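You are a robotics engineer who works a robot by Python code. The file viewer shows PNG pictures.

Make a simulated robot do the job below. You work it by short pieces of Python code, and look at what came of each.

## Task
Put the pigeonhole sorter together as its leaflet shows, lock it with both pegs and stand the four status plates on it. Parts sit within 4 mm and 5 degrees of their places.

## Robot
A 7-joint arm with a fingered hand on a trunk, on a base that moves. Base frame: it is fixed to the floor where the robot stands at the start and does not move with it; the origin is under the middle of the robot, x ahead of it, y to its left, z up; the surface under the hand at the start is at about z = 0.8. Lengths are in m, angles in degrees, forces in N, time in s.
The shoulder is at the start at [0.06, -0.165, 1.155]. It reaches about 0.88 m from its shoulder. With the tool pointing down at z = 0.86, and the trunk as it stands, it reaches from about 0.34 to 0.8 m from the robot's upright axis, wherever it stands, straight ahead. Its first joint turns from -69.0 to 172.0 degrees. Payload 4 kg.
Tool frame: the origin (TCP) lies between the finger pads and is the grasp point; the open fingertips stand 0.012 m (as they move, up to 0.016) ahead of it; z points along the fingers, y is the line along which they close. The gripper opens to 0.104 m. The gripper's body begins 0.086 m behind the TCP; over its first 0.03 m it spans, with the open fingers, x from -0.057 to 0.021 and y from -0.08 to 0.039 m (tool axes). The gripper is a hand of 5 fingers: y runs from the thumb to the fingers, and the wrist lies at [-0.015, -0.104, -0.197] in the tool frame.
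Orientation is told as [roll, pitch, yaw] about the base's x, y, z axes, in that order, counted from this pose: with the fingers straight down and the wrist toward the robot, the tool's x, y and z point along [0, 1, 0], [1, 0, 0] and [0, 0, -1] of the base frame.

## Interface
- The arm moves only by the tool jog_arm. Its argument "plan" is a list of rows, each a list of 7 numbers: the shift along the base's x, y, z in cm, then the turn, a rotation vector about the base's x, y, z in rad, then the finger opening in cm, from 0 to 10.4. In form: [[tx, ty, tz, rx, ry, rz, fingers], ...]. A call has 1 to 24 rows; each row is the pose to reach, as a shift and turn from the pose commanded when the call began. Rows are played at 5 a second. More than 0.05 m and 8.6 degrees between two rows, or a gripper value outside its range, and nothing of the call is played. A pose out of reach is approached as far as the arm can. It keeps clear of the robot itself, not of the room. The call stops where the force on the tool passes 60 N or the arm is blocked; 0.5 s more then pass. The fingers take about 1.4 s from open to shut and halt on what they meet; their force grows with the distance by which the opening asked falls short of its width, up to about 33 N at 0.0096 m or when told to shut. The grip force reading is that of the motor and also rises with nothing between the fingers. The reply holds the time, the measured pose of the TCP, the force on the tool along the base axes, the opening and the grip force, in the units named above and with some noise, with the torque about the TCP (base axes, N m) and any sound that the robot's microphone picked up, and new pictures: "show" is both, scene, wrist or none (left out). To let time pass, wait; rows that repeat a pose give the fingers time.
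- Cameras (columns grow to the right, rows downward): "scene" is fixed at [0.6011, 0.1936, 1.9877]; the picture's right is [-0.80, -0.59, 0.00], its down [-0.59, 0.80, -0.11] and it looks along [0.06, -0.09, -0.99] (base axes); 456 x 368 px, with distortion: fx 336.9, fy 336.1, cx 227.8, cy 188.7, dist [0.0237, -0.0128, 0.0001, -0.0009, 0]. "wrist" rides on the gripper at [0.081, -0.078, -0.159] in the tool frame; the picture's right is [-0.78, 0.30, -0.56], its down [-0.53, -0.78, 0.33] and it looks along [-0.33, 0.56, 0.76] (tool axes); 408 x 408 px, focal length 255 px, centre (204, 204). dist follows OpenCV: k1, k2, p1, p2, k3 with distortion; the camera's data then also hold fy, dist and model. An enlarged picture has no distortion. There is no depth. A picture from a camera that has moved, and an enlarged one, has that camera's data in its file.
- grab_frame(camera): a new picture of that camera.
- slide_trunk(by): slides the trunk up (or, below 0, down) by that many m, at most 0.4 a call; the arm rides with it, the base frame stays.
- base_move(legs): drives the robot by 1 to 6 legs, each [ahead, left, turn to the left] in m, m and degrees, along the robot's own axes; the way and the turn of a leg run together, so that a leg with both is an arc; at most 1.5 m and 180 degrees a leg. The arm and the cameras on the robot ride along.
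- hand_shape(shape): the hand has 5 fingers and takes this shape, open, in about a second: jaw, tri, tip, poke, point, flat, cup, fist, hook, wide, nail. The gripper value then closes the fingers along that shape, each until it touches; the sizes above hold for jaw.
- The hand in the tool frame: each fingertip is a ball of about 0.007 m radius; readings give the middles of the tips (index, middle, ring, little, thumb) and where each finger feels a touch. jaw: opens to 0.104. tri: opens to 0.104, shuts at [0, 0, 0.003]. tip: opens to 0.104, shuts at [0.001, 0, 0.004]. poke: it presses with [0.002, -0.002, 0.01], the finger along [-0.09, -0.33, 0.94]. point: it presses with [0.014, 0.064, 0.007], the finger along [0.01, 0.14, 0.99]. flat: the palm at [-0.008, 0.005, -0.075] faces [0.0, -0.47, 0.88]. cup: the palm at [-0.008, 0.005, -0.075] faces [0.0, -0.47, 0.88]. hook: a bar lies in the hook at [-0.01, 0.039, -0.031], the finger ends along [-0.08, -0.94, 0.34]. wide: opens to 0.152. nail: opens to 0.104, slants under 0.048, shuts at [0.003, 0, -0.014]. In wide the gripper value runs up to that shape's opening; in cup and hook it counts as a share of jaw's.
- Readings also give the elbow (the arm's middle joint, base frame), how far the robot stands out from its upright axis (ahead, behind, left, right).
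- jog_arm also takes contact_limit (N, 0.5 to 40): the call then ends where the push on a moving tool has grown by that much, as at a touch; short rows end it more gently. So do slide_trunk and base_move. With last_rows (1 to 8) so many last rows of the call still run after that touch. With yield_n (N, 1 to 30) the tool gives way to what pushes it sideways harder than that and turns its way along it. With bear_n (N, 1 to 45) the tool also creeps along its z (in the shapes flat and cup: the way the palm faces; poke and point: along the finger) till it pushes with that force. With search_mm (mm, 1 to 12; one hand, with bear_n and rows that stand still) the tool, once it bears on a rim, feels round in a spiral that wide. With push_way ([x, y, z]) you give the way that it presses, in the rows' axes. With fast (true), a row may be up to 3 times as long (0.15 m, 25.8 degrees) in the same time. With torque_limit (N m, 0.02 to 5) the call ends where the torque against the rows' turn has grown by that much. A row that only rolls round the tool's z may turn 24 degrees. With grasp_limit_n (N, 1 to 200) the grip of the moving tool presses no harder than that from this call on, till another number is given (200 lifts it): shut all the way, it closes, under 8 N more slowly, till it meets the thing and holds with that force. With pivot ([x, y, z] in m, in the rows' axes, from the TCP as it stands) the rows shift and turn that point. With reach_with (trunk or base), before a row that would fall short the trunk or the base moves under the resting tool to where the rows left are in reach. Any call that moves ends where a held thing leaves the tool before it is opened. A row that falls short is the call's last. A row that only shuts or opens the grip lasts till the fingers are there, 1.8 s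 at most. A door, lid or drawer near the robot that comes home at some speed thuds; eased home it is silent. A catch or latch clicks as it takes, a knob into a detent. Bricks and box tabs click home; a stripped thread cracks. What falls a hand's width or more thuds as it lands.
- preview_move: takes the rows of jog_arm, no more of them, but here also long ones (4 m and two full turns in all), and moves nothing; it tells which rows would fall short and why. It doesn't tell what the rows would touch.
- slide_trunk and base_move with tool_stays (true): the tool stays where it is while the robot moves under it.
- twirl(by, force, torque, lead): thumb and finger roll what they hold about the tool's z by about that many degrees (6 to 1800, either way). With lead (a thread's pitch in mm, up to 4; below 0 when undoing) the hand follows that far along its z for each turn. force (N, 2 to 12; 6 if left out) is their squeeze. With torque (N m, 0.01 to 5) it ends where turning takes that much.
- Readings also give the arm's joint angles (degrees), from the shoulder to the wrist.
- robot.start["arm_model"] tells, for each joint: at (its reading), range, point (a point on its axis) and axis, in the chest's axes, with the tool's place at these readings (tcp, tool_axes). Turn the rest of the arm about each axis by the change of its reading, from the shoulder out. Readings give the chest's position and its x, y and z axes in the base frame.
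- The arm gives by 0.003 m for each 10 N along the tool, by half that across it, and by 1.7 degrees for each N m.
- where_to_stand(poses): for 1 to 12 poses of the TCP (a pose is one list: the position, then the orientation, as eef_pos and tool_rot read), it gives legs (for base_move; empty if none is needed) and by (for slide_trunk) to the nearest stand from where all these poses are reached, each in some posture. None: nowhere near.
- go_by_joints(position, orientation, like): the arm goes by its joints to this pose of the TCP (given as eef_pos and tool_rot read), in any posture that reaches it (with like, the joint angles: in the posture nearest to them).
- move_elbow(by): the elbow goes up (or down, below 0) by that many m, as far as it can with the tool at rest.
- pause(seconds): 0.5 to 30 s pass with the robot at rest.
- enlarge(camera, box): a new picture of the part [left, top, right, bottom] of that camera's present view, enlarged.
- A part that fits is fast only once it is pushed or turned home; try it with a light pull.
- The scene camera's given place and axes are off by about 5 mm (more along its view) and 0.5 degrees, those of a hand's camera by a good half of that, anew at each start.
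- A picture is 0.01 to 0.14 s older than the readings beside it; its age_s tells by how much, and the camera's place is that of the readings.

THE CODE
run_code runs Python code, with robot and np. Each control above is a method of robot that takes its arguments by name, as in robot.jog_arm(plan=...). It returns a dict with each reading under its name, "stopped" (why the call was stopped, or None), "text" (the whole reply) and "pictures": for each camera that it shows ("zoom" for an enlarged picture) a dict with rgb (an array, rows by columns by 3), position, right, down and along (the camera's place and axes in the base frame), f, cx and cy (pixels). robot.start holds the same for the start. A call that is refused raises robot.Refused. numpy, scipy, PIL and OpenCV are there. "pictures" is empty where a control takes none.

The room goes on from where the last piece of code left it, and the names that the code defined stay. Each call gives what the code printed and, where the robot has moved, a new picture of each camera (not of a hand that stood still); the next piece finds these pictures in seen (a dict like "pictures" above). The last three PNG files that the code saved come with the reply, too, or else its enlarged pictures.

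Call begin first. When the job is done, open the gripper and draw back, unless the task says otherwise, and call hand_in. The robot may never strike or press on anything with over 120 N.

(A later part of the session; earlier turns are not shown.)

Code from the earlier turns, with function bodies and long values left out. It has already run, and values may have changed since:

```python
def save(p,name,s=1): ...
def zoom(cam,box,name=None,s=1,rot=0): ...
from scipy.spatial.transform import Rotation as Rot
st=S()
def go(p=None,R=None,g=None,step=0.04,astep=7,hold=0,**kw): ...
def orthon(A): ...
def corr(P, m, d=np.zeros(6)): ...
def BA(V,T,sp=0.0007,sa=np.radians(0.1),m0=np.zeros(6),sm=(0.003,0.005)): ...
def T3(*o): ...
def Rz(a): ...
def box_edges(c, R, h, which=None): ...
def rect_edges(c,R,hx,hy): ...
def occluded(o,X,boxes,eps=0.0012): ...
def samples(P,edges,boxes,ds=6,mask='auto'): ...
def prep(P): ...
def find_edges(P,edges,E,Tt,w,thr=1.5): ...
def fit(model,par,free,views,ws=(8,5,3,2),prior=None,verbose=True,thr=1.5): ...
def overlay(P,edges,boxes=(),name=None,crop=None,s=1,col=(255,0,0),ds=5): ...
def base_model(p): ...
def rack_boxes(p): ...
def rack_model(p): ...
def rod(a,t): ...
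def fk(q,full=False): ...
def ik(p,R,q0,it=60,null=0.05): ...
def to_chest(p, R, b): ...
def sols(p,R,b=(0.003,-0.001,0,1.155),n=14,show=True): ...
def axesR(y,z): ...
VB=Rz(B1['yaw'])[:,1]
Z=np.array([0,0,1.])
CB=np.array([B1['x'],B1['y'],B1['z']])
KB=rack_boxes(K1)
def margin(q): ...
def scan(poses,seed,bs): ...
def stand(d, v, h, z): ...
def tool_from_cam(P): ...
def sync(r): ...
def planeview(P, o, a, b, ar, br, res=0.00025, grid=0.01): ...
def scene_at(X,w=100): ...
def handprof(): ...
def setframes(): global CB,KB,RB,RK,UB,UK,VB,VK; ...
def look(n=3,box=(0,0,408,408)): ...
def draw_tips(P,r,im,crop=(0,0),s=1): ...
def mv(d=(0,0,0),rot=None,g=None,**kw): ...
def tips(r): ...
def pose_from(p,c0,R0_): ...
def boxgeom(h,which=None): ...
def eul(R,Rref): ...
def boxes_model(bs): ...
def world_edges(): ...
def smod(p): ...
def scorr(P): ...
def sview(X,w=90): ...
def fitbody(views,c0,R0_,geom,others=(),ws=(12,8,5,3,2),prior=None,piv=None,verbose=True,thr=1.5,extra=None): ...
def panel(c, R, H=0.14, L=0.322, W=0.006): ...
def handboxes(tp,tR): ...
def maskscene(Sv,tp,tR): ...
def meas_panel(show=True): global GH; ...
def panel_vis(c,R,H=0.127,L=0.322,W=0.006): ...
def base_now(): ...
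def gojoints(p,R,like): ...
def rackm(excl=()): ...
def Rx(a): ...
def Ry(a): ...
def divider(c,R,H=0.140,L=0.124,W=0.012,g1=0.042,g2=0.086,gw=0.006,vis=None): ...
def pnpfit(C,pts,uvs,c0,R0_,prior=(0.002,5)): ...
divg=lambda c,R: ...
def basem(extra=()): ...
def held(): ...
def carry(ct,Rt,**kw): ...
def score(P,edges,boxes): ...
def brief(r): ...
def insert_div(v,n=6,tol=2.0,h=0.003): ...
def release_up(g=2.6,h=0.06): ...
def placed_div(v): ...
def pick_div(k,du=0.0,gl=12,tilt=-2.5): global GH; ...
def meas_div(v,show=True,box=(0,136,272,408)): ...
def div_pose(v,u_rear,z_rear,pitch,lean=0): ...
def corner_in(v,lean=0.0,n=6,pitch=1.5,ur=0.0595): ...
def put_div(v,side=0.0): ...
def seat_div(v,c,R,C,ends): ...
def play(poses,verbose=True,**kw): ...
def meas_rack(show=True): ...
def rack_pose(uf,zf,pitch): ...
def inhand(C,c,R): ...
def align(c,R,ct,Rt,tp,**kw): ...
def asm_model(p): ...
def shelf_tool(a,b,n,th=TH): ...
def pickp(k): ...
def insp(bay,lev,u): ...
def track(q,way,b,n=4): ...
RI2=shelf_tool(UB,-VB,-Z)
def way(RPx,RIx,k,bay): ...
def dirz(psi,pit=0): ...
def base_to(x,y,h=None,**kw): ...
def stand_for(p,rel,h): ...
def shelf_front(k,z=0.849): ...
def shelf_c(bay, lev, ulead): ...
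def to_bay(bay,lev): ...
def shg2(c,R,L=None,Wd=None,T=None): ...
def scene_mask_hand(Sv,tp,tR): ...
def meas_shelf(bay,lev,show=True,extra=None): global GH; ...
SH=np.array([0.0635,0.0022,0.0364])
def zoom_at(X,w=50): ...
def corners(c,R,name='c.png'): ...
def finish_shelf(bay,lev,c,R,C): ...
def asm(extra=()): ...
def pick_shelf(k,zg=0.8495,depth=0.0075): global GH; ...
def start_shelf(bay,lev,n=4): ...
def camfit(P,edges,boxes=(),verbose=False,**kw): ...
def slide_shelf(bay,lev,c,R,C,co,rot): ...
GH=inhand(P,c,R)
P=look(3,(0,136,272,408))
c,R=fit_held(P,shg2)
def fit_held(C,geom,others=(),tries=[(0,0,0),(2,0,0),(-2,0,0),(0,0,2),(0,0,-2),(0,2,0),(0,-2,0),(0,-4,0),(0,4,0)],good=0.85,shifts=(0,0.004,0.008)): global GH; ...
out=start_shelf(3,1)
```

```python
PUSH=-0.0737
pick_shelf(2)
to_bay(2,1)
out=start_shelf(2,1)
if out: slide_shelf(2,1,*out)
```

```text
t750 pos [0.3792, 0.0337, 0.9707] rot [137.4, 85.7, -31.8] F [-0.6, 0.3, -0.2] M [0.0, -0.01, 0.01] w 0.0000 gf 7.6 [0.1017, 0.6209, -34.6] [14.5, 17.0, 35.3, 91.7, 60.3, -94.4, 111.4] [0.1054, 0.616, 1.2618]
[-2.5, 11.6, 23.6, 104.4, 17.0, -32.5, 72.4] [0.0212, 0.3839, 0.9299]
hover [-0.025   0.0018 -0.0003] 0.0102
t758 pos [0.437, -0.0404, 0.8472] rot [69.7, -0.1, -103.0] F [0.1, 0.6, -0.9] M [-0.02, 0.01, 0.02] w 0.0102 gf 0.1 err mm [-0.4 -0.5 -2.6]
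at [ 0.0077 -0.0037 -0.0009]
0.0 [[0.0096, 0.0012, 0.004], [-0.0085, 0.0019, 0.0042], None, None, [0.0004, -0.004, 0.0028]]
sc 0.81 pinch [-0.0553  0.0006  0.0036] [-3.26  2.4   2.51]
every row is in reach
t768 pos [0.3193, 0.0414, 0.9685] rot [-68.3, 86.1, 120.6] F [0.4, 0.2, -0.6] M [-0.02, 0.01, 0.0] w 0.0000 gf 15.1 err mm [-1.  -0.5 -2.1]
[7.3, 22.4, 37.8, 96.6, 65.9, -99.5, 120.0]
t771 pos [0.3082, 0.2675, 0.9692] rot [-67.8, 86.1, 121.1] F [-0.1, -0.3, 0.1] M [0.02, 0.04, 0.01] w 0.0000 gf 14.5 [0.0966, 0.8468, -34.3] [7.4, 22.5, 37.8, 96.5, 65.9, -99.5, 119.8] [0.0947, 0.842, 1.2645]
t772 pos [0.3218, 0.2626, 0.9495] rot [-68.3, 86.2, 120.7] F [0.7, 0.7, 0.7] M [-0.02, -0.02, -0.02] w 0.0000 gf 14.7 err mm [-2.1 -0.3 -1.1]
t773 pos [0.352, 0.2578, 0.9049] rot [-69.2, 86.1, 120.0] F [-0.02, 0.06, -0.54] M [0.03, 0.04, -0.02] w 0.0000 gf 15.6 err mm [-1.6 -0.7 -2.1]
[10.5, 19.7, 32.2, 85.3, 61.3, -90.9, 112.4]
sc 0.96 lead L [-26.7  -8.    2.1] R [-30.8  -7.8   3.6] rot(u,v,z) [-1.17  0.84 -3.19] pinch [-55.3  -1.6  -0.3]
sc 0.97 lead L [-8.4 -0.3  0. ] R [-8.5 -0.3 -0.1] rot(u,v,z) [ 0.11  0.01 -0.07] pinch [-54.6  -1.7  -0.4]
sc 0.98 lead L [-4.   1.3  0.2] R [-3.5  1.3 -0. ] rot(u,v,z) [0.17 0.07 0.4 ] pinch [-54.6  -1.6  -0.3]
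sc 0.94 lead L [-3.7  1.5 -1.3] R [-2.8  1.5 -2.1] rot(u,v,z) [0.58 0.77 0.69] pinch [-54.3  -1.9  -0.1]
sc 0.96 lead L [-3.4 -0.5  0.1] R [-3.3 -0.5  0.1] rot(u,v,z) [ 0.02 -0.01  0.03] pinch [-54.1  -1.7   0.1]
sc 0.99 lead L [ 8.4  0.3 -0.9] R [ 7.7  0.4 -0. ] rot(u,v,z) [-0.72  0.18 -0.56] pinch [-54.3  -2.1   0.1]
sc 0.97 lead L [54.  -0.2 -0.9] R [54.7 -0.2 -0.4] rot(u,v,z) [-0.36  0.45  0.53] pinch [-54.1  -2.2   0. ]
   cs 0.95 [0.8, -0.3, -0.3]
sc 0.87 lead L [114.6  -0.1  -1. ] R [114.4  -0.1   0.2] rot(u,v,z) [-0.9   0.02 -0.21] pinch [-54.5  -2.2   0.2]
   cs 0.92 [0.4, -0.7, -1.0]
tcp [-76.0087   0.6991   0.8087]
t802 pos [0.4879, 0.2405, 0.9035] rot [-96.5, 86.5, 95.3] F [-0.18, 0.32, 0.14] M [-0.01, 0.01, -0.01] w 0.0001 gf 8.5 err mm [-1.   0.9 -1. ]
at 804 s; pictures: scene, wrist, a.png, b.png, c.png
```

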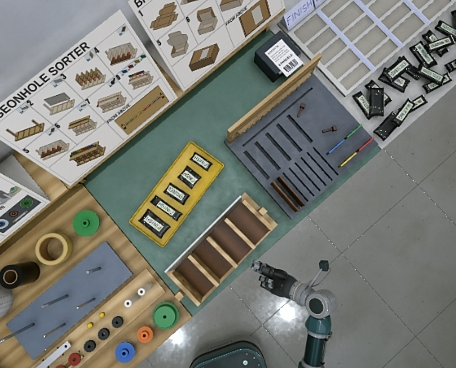

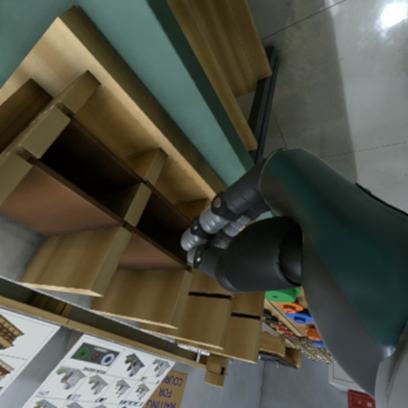

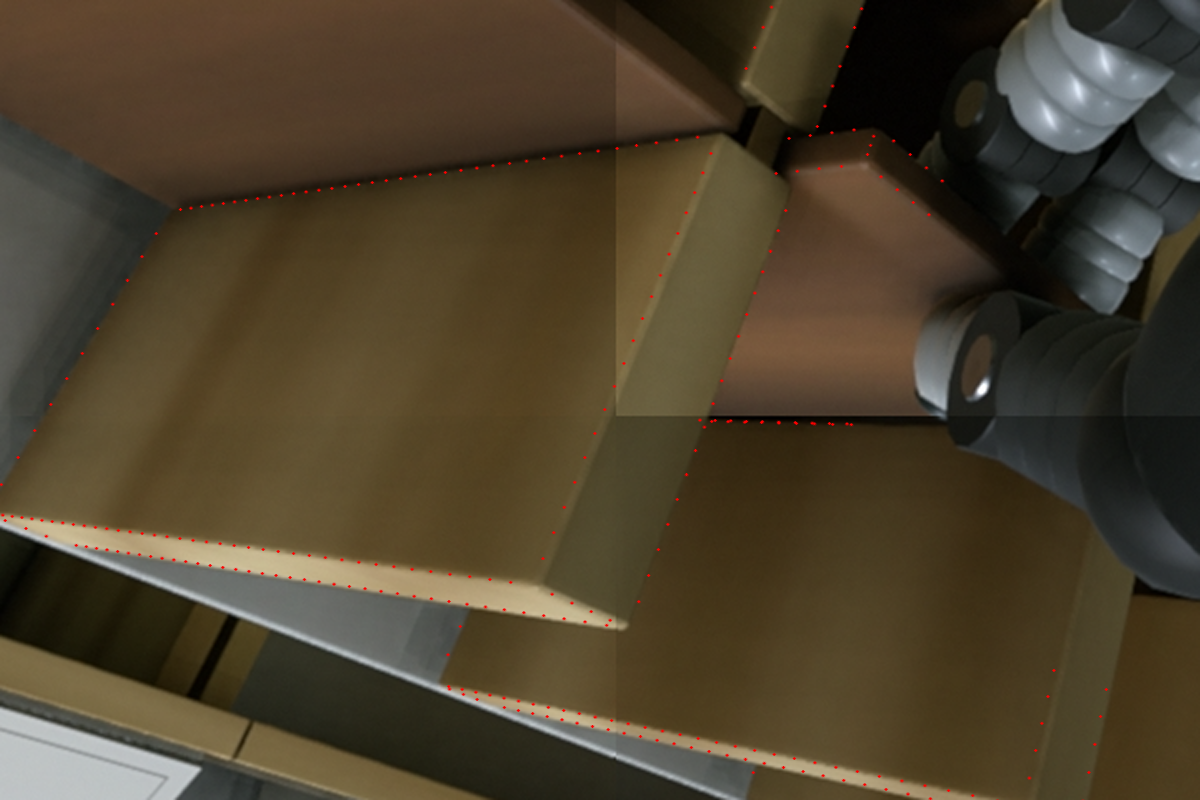

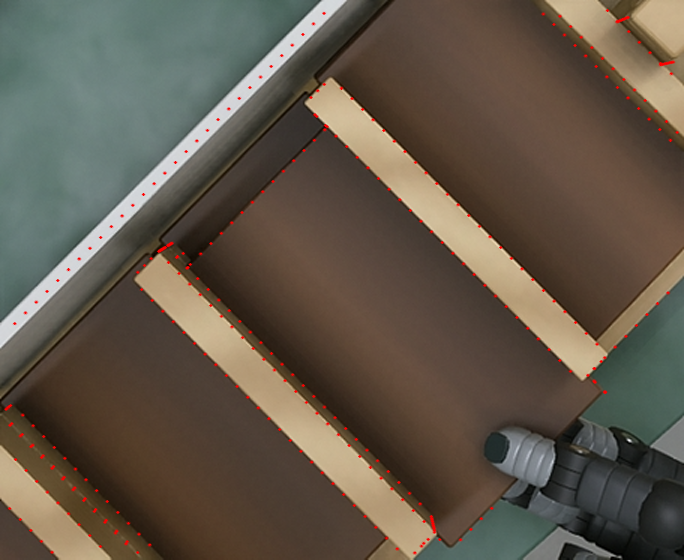

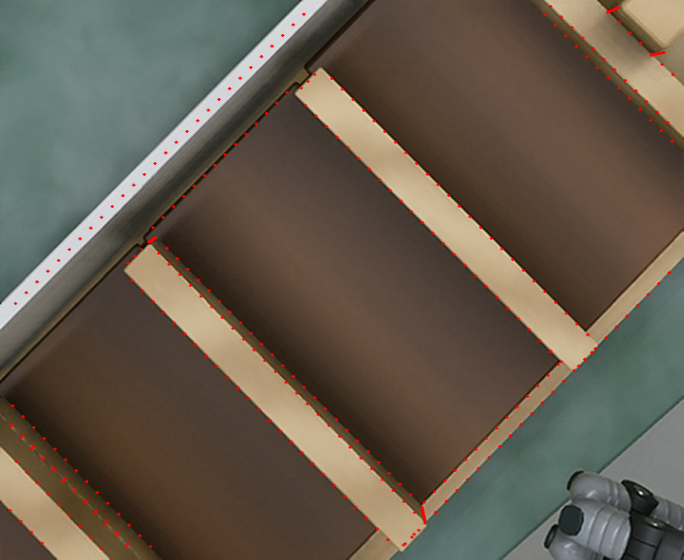

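```python
pick_shelf(1)
to_bay(1,1)
out=start_shelf(1,1)
if out: slide_shelf(1,1,*out)
```

```text
t811 pos [0.3766, 0.0547, 0.9669] rot [-95.4, 86.6, 96.0] F [-0.8, -0.9, 0.7] M [0.04, 0.0, 0.03] w 0.0001 gf 7.8 [0.1084, 0.6507, -34.4] [15.0, 22.0, 31.6, 88.8, 63.7, -96.7, 117.8] [0.1087, 0.6415, 1.2638]
[-3.5, 14.5, 20.3, 104.3, 12.6, -31.3, 80.1] [0.0127, 0.4006, 0.9377]
hover [-0.0258 -0.0003  0.0008] 0.0082
t820 pos [0.4449, -0.0124, 0.8481] rot [70.0, 0.1, -103.1] F [0.6, -0.3, 0.6] M [0.02, 0.03, -0.02] w 0.0082 gf 0.0 err mm [-0.1 -1.6 -0.6]
at [ 0.0085 -0.0016  0.0004]
0.0 [[0.0093, 0.0029, 0.0038], [-0.009, 0.0026, 0.0045], None, None, [-0.0004, -0.0022, 0.0036]]
sc 0.95 pinch [-0.0518 -0.0003  0.0002] [0.25 2.71 1.64]
every row is in reach
t830 pos [0.3299, 0.0737, 0.9685] rot [-12.3, 88.0, 176.4] F [-0.1, 0.2, -1.0] M [-0.01, 0.03, 0.0] w 0.0000 gf 15.0 err mm [-1.  -0.8 -1.2]
[7.5, 20.0, 37.6, 99.4, 62.7, -98.7, 118.5]
t832 pos [0.3258, 0.3447, 0.9701] rot [-8.4, 88.0, -179.4] F [0.1, 0.2, -0.5] M [-0.03, -0.03, -0.01] w 0.0000 gf 15.0 [0.1043, 0.9182, -34.3] [7.5, 20.0, 37.5, 99.4, 62.6, -98.6, 118.5] [0.1033, 0.9131, 1.2654]
t833 pos [0.3387, 0.3426, 0.9489] rot [-10.2, 88.0, 178.8] F [0.0, -0.7, -1.8] M [0.01, 0.03, 0.02] w 0.0000 gf 15.2 err mm [-0.7 -0.1 -0.8]
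t834 pos [0.3681, 0.3395, 0.9048] rot [-9.4, 88.0, 179.7] F [0.24, -0.22, -0.4] M [0.0, 0.06, 0.0] w 0.0000 gf 15.4 err mm [-1.   1.3 -1.3]
[9.8, 17.0, 32.4, 88.6, 58.1, -89.8, 111.1]
sc 0.82 lead L [-24.9  -2.9  -2.7] R [-28.4  -2.8  -0.5] rot(u,v,z) [-1.7   2.86 -2.79] pinch [-53.6  -1.5   0.9]
sc 0.97 lead L [-8.6  1.2 -5.7] R [-8.1  1.2 -5.4] rot(u,v,z) [-0.22  1.3   0.41] pinch [-53.3  -0.2   1.1]
sc 0.98 lead L [-3.6  1.1  0.3] R [-3.2  1.1  0.3] rot(u,v,z) [-0.04  0.42  0.34] pinch [-53.4  -0.5   1.2]
sc 0.98 lead L [-2.1  0.   0.7] R [-1.5  0.   1.6] rot(u,v,z) [-0.69 -0.92  0.43] pinch [-53.7  -0.2   0.8]
sc 0.98 lead L [-3.   0.5  1. ] R [-3.1  0.5  0.9] rot(u,v,z) [ 0.06 -0.13 -0.05] pinch [-53.7  -0.2   0.8]
sc 0.98 lead L [-3.4 -0.4 -0.2] R [-3.5 -0.4 -0.4] rot(u,v,z) [ 0.13 -0.14 -0.05] pinch [-53.7  -0.2   0.7]
sc 0.96 lead L [ 7.9  0.1 -0.1] R [ 7.9  0.1 -0.8] rot(u,v,z) [0.52 0.32 0.06] pinch [-54.   -0.1   0.8]
sc 0.97 lead L [55.4 -1.4 -0.3] R [55.  -1.4 -0.3] rot(u,v,z) [ 0.   -0.35 -0.34] pinch [-53.7  -0.1   0.6]
   cs 0.96 [0.7, 0.1, -0.7]
sc 0.88 lead L [112.4   0.   -0.7] R [112.5   0.   -0.7] rot(u,v,z) [0.05 0.23 0.07] pinch [-53.7  -0.4   0.4]
   cs 0.89 [0.4, 0.0, -0.2]
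tcp [-76.0861  -0.6117  -0.3611]
t858 pos [0.4986, 0.3161, 0.902] rot [-141.9, 87.3, 48.7] F [-0.34, 0.12, -0.09] M [0.02, -0.02, 0.0] w 0.0000 gf 7.8 err mm [-1.3 -0.5 -2.7]
at 859 s; pictures: scene, wrist, a.png, b.png, c.png
```

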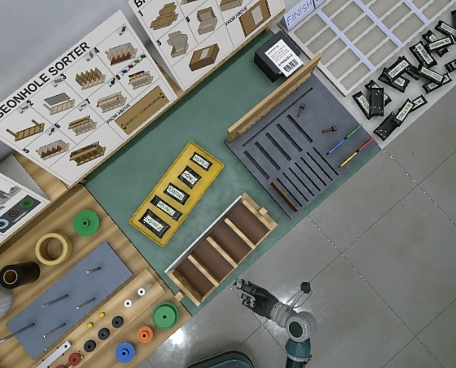

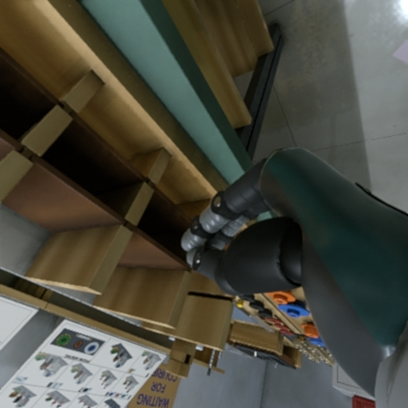

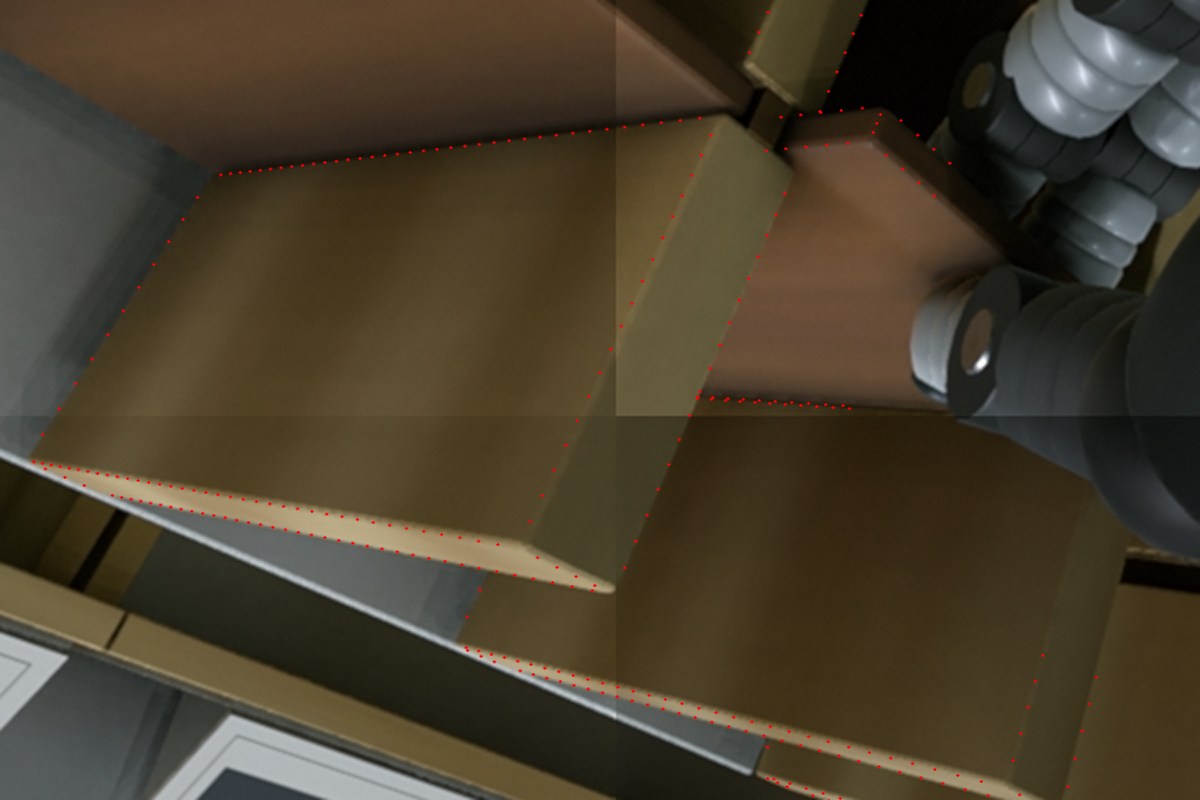

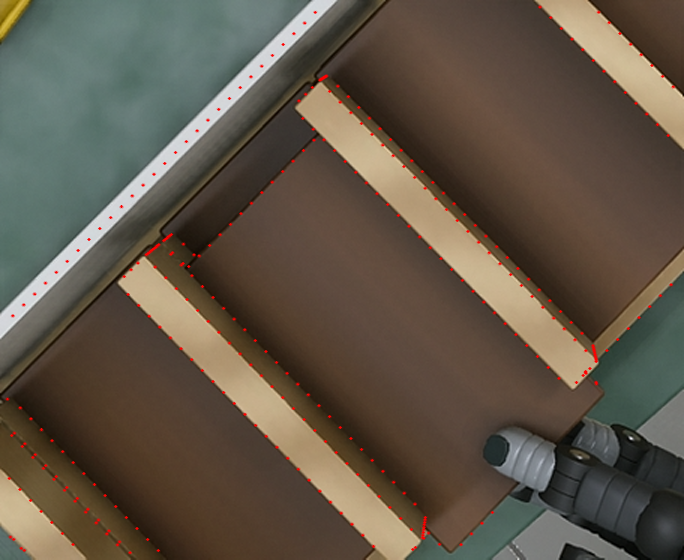

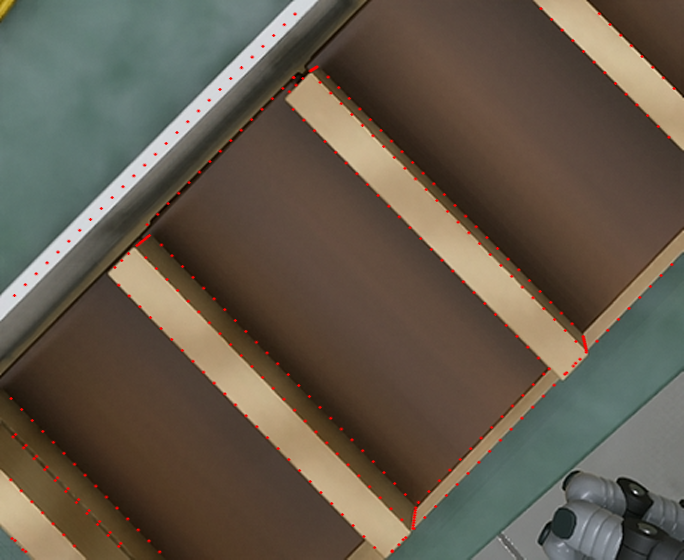

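```python
PUSH=-0.0733
pick_shelf(0)
to_bay(0,1)
out=start_shelf(0,1)
if out: slide_shelf(0,1,*out)
```

```text
t864 pos [0.386, 0.0878, 0.967] rot [-142.5, 87.2, 48.0] F [0.0, -0.1, 0.2] M [0.02, -0.02, 0.0] w 0.0000 gf 7.9 [0.1201, 0.6716, -34.8] [13.6, 19.1, 33.6, 91.3, 62.8, -95.5, 116.3] [0.1167, 0.6661, 1.264]
[-3.7, 13.3, 21.5, 104.8, 14.5, -31.5, 77.1] [0.0235, 0.4324, 0.9318]
hover [-0.0253  0.0003 -0.0008] 0.009
t872 pos [0.4505, 0.0147, 0.8487] rot [70.0, 0.2, -103.0] F [-0.1, -0.4, -0.2] M [0.0, 0.01, -0.03] w 0.0090 gf 0.0 err mm [-0.2 -1.2 -1.6]
at [ 0.0085 -0.0004 -0.0003]
0.0004 [[0.0092, 0.0029, 0.004], [-0.0081, 0.002, 0.0041], None, None, [-0.0003, -0.0025, 0.0029]]
sc 0.87 pinch [-0.0551 -0.0026 -0.0009] [ 2.45  4.01 -0.4 ]
every row is in reach
t882 pos [0.3385, 0.0958, 0.9655] rot [84.5, 87.2, -88.0] F [0.1, -0.4, 0.3] M [0.0, 0.03, 0.01] w 0.0001 gf 14.9 err mm [-1.  -1.2 -1.9]
[7.0, 17.6, 39.4, 100.0, 61.3, -96.3, 114.9]
t885 pos [0.3271, 0.4191, 0.9656] rot [82.1, 87.3, -90.1] F [-0.2, 0.9, -0.7] M [-0.01, 0.0, 0.02] w 0.0001 gf 14.8 [0.1037, 0.9925, -34.3] [7.0, 17.7, 39.3, 99.9, 61.3, -96.4, 114.9] [0.1049, 0.9898, 1.2644]
t886 pos [0.3463, 0.4211, 0.946] rot [83.3, 87.4, -89.1] F [-0.4, 0.2, 0.4] M [0.0, 0.02, -0.02] w 0.0001 gf 14.5 err mm [-1.4 -0.2 -1.4]
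t887 pos [0.3771, 0.4175, 0.9038] rot [83.5, 87.2, -88.7] F [0.05, -0.37, -0.44] M [-0.02, -0.01, 0.0] w 0.0001 gf 14.9 err mm [-0.3  0.7  0.1]
[9.5, 14.2, 33.8, 89.7, 56.5, -87.2, 108.3]
sc 0.91 lead L [-27.3  -0.1   0.2] R [-29.8  -0.1   0.2] rot(u,v,z) [ 0.02  0.88 -1.91] pinch [-54.7  -1.3   1. ]
sc 0.97 lead L [-6.8 -3.3 -1.8] R [-9.3 -3.3 -0.9] rot(u,v,z) [-0.74 -0.56 -1.92] pinch [-54.3  -0.    1.4]
sc 0.98 lead L [-2.6  0.4 -0.1] R [-2.5  0.4  0.2] rot(u,v,z) [-0.29 -0.2   0.03] pinch [-54.8   0.5   1.8]
sc 0.98 lead L [ 7.5  0.6 -0.2] R [ 7.4  0.6 -0.7] rot(u,v,z) [ 0.38  0.27 -0.06] pinch [-54.1   0.2   2.1]
sc 0.94 lead L [54.3  0.1 -0.9] R [54.9  0.1 -0.6] rot(u,v,z) [-0.25  0.82  0.51] pinch [-54.3   0.    1.9]
   cs 0.94 [-0.6, 1.0, 0.1]
sc 0.87 lead L [112.6  -0.3  -1.8] R [112.2  -0.3  -1.7] rot(u,v,z) [-0.08  0.7  -0.28] pinch [-54.1   0.    2.1]
   cs 0.92 [-0.3, 1.1, -0.8]
tcp [-76.0436  -2.7438   0.2081]
t908 pos [0.511, 0.3913, 0.9019] rot [91.2, 88.1, -77.4] F [-0.24, -0.21, -0.28] M [-0.02, 0.01, 0.0] w 0.0000 gf 8.0 err mm [ 0.  -0.7 -1.8]
at 909 s; pictures: scene, wrist, a.png, b.png, c.png
```

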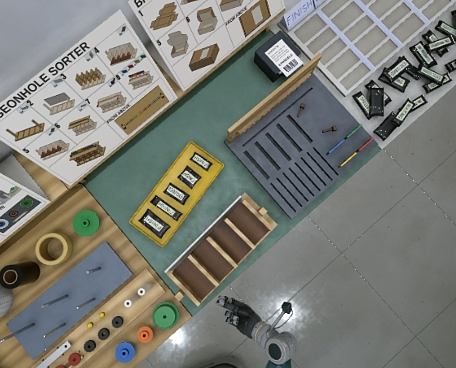

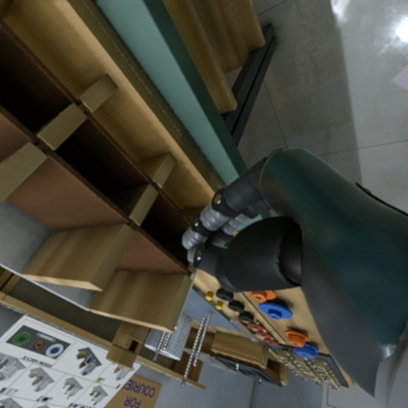

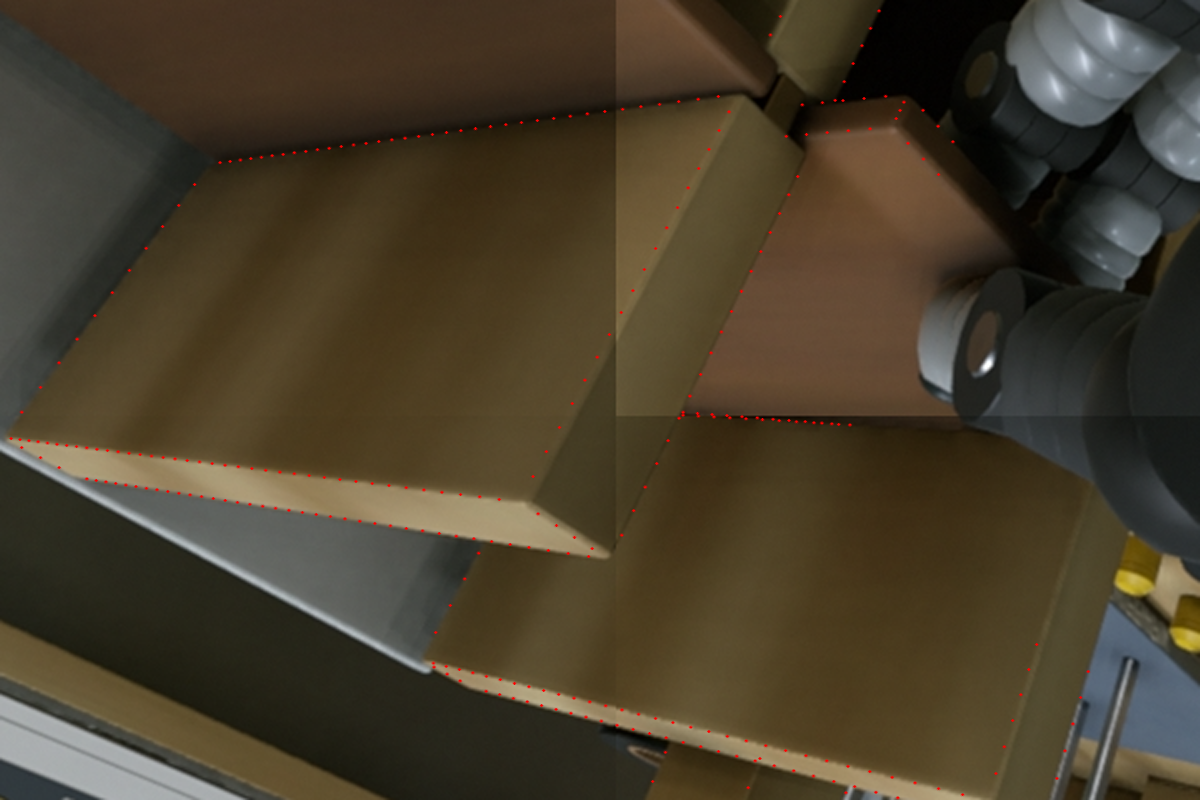

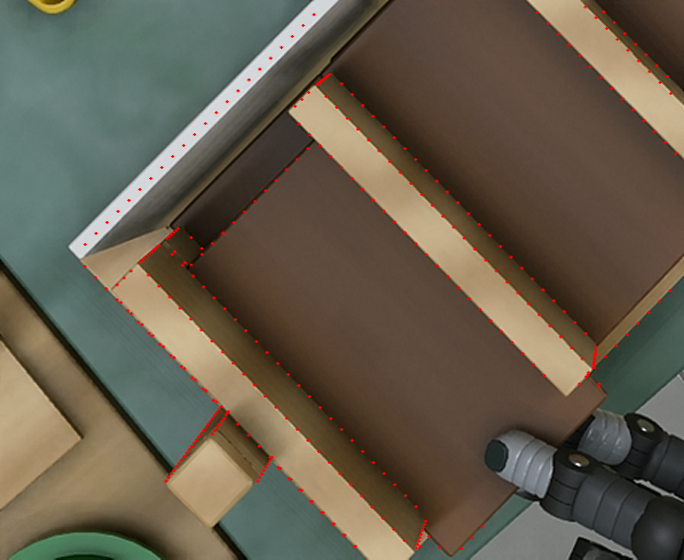

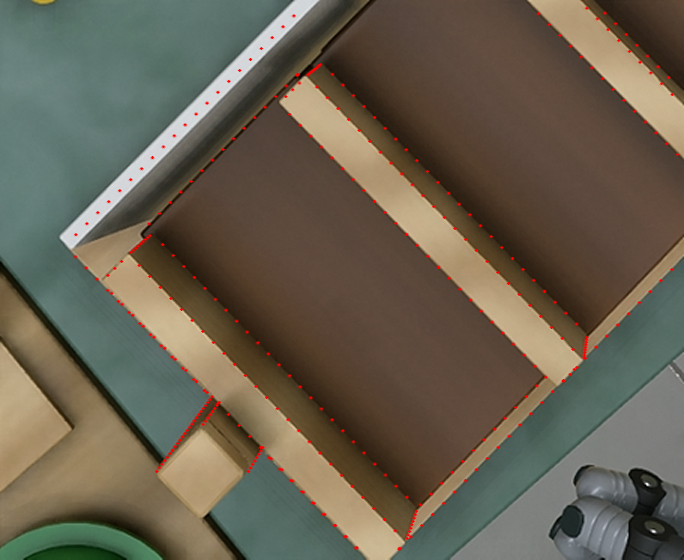

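```python
def loc(p): return (RB.T@(np.array(p)-CB)*1000).round(1)
def W(u,v,z): return CB+RB@np.array([u,v,z])/1000
print(loc(st.p), eul(st.R,RI2))
r=go(W(-220,loc(st.p)[1],loc(st.p)[2]+10))
r=go(W(-220,60,170))
C=look(2); save(C,'a.png')
S=sview(W(0,0,100),130); save(S,'b.png',1.5)
S2=sview(KB['top'][0],170); save(S2,'c.png',1.5)
print(st.last['text'])
```

```text
[-104.8  112.8   77.1] [ 0.25  0.09 -1.85]
t911 pos [0.3694, 0.4118, 0.9149] rot [89.5, 88.2, -78.9] F [0.0, -0.6, -0.8] M [0.0, 0.0, -0.02] w 0.0000 gf 8.0 err mm [ 2.  -1.7  1.2]
t912 pos [0.3597, 0.3614, 0.995] rot [90.0, 88.2, -78.5] F [0.2, 0.5, 0.4] M [0.01, 0.02, -0.01] w 0.0000 gf 8.1 err mm [ 0.1  0.2 -1.6]
t: 911.7
eef_pos: [0.3597, 0.3614, 0.995]
tool_rot: [90.0, 88.2, -78.5]
wrist_force: [0.2, 0.5, 0.4]
moment: [0.01, 0.02, -0.01]
grip_width: 0.0
grip_force: 8.1
shape: tri
fingertips: [[0.0071, 0.0043, 0.0037], [-0.0092, 0.0033, 0.0041], [-0.0248, -0.004, -0.0662], [-0.0368, -0.0049, -0.0714], [0.0003, -0.0033, 0.002]]
joint angles: [20.0, 25.2, 34.2, 84.3, 61.8, -98.6, 112.3]
elbow: [0.0724, 0.629, 0.9858]
joints allow a turn about the tool's z of: [80.0, -190.0]
trunk travel left (down, up): [-0.758, 0.152]
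robot x, y, heading: [0.1036, 0.9927, -34.3]
stands out: [0.588, 0.24, 0.24, 0.57]
chest position: [0.1051, 0.989, 1.2643]
chest axes: [[0.8251, -0.565, -0.0019], [0.565, 0.8251, 0.0033], [-0.0003, -0.0039, 1.0]]
at 912 s; pictures: scene, wrist, a.png, b.png, c.png
```

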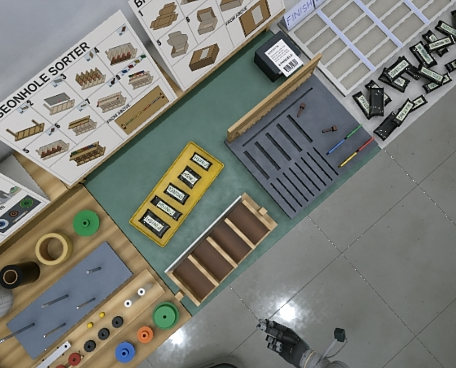

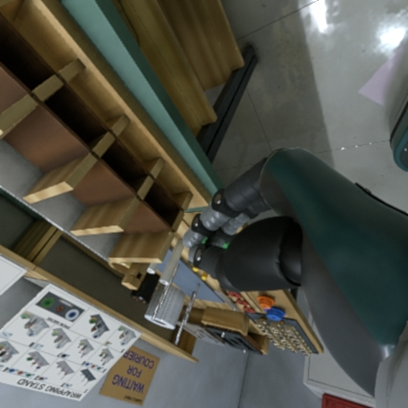

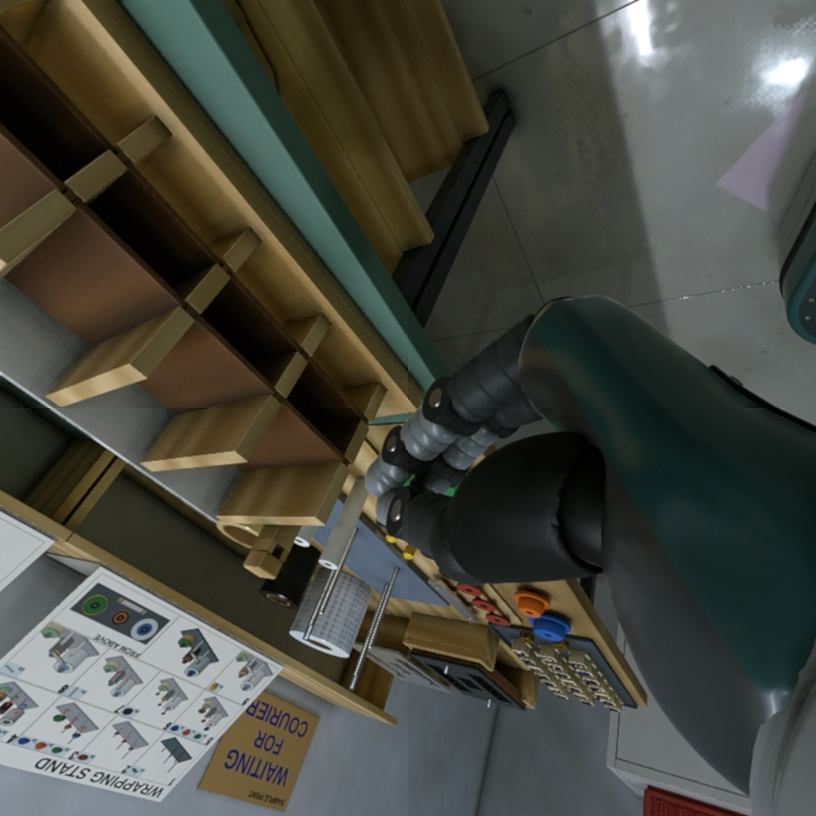

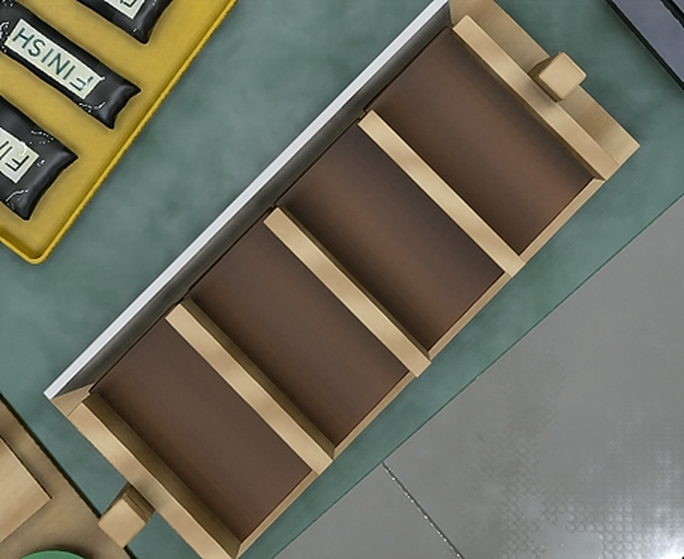

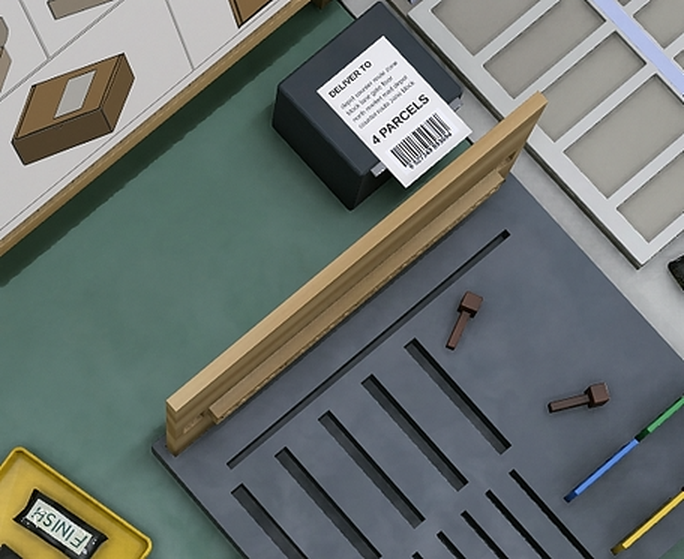

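```python
e,b=asm()
C=look(3); C=camfit(C,e,b,verbose=True)
ims=[]
for v in (172,):
    ims.append(planeview(C,W(-10,0,0),-VB,-Z,(-(v+30)/1000,-(v-30)/1000),(-0.18,-0.11),res=0.0001,grid=0.005))
save(ims[0],'a.png')
L=zoom('scene',[0,20,180,200],'b.png',2,rot=-36)
CF1=C
```

```text
cam score 0.97 [1.4 1.8 1.3]
at 912 s; pictures: a.png, b.png
```

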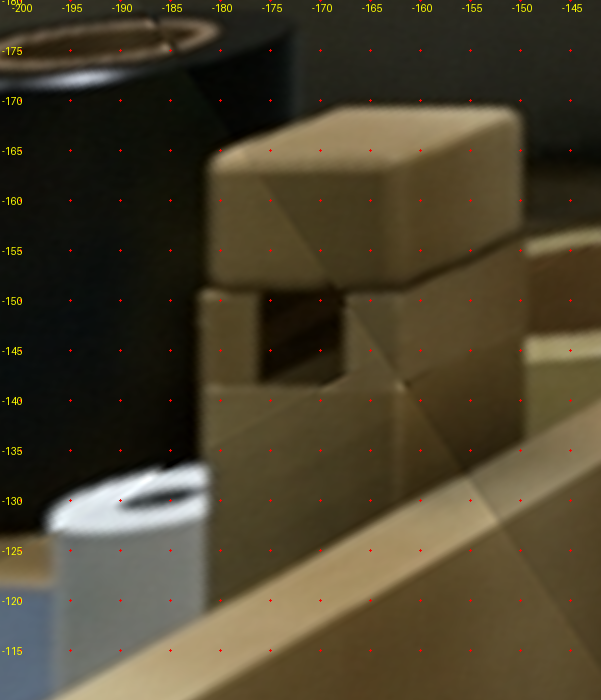

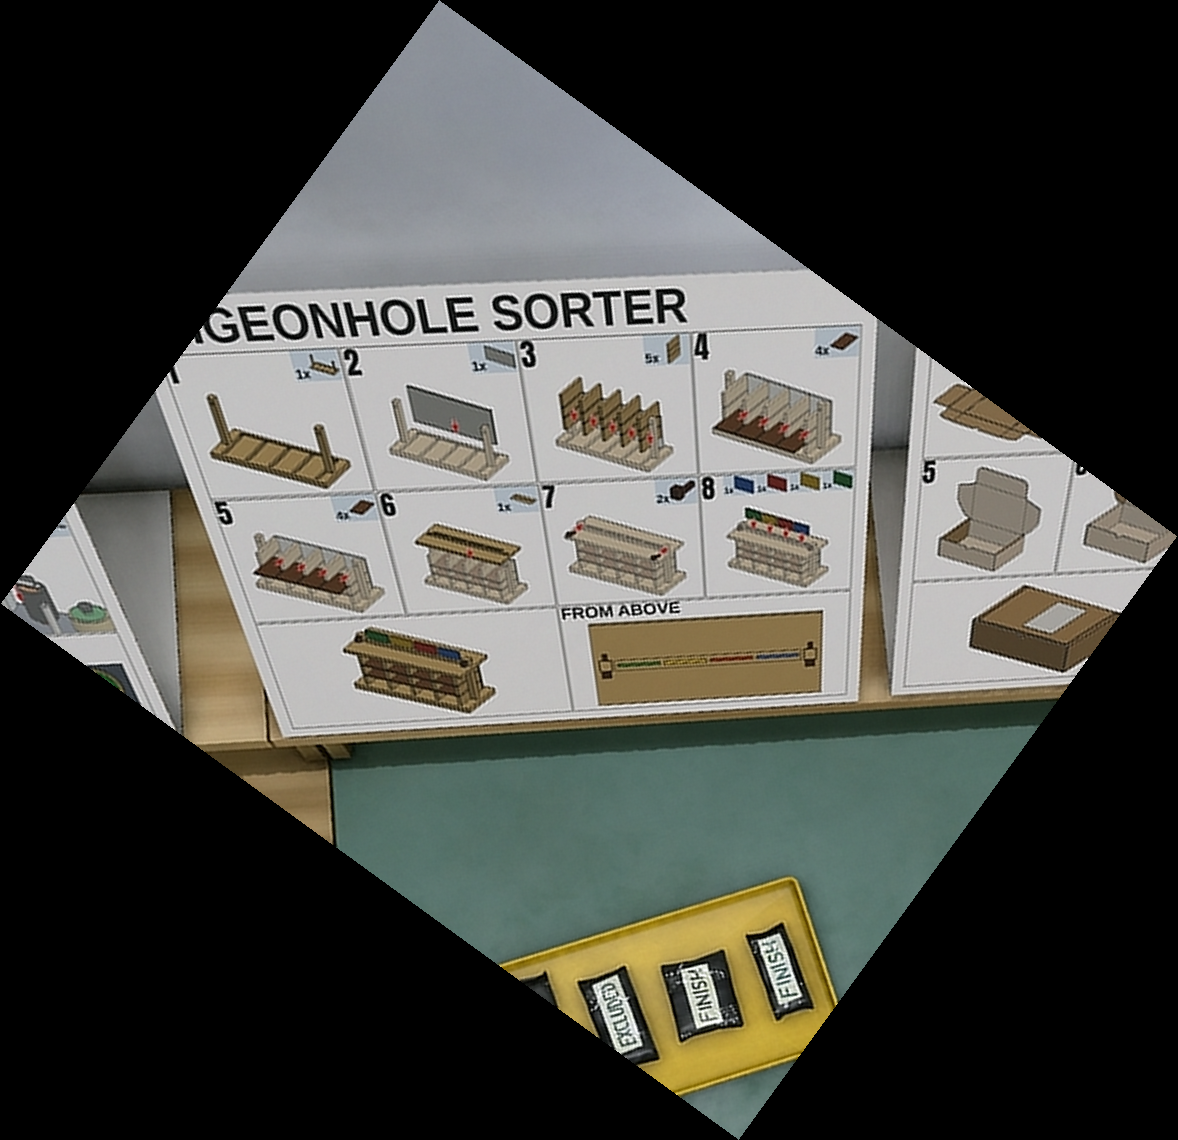

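```python
a=zoom('scene',[108,78,176,146],'a.png',2.5,rot=-36)
a=zoom('scene',[66,76,134,144],'b.png',2.5,rot=-36)
a=zoom('scene',[56,120,124,188],'c.png',2.5,rot=-36)
```

```text
at 912 s; pictures: a.png, b.png, c.png
```

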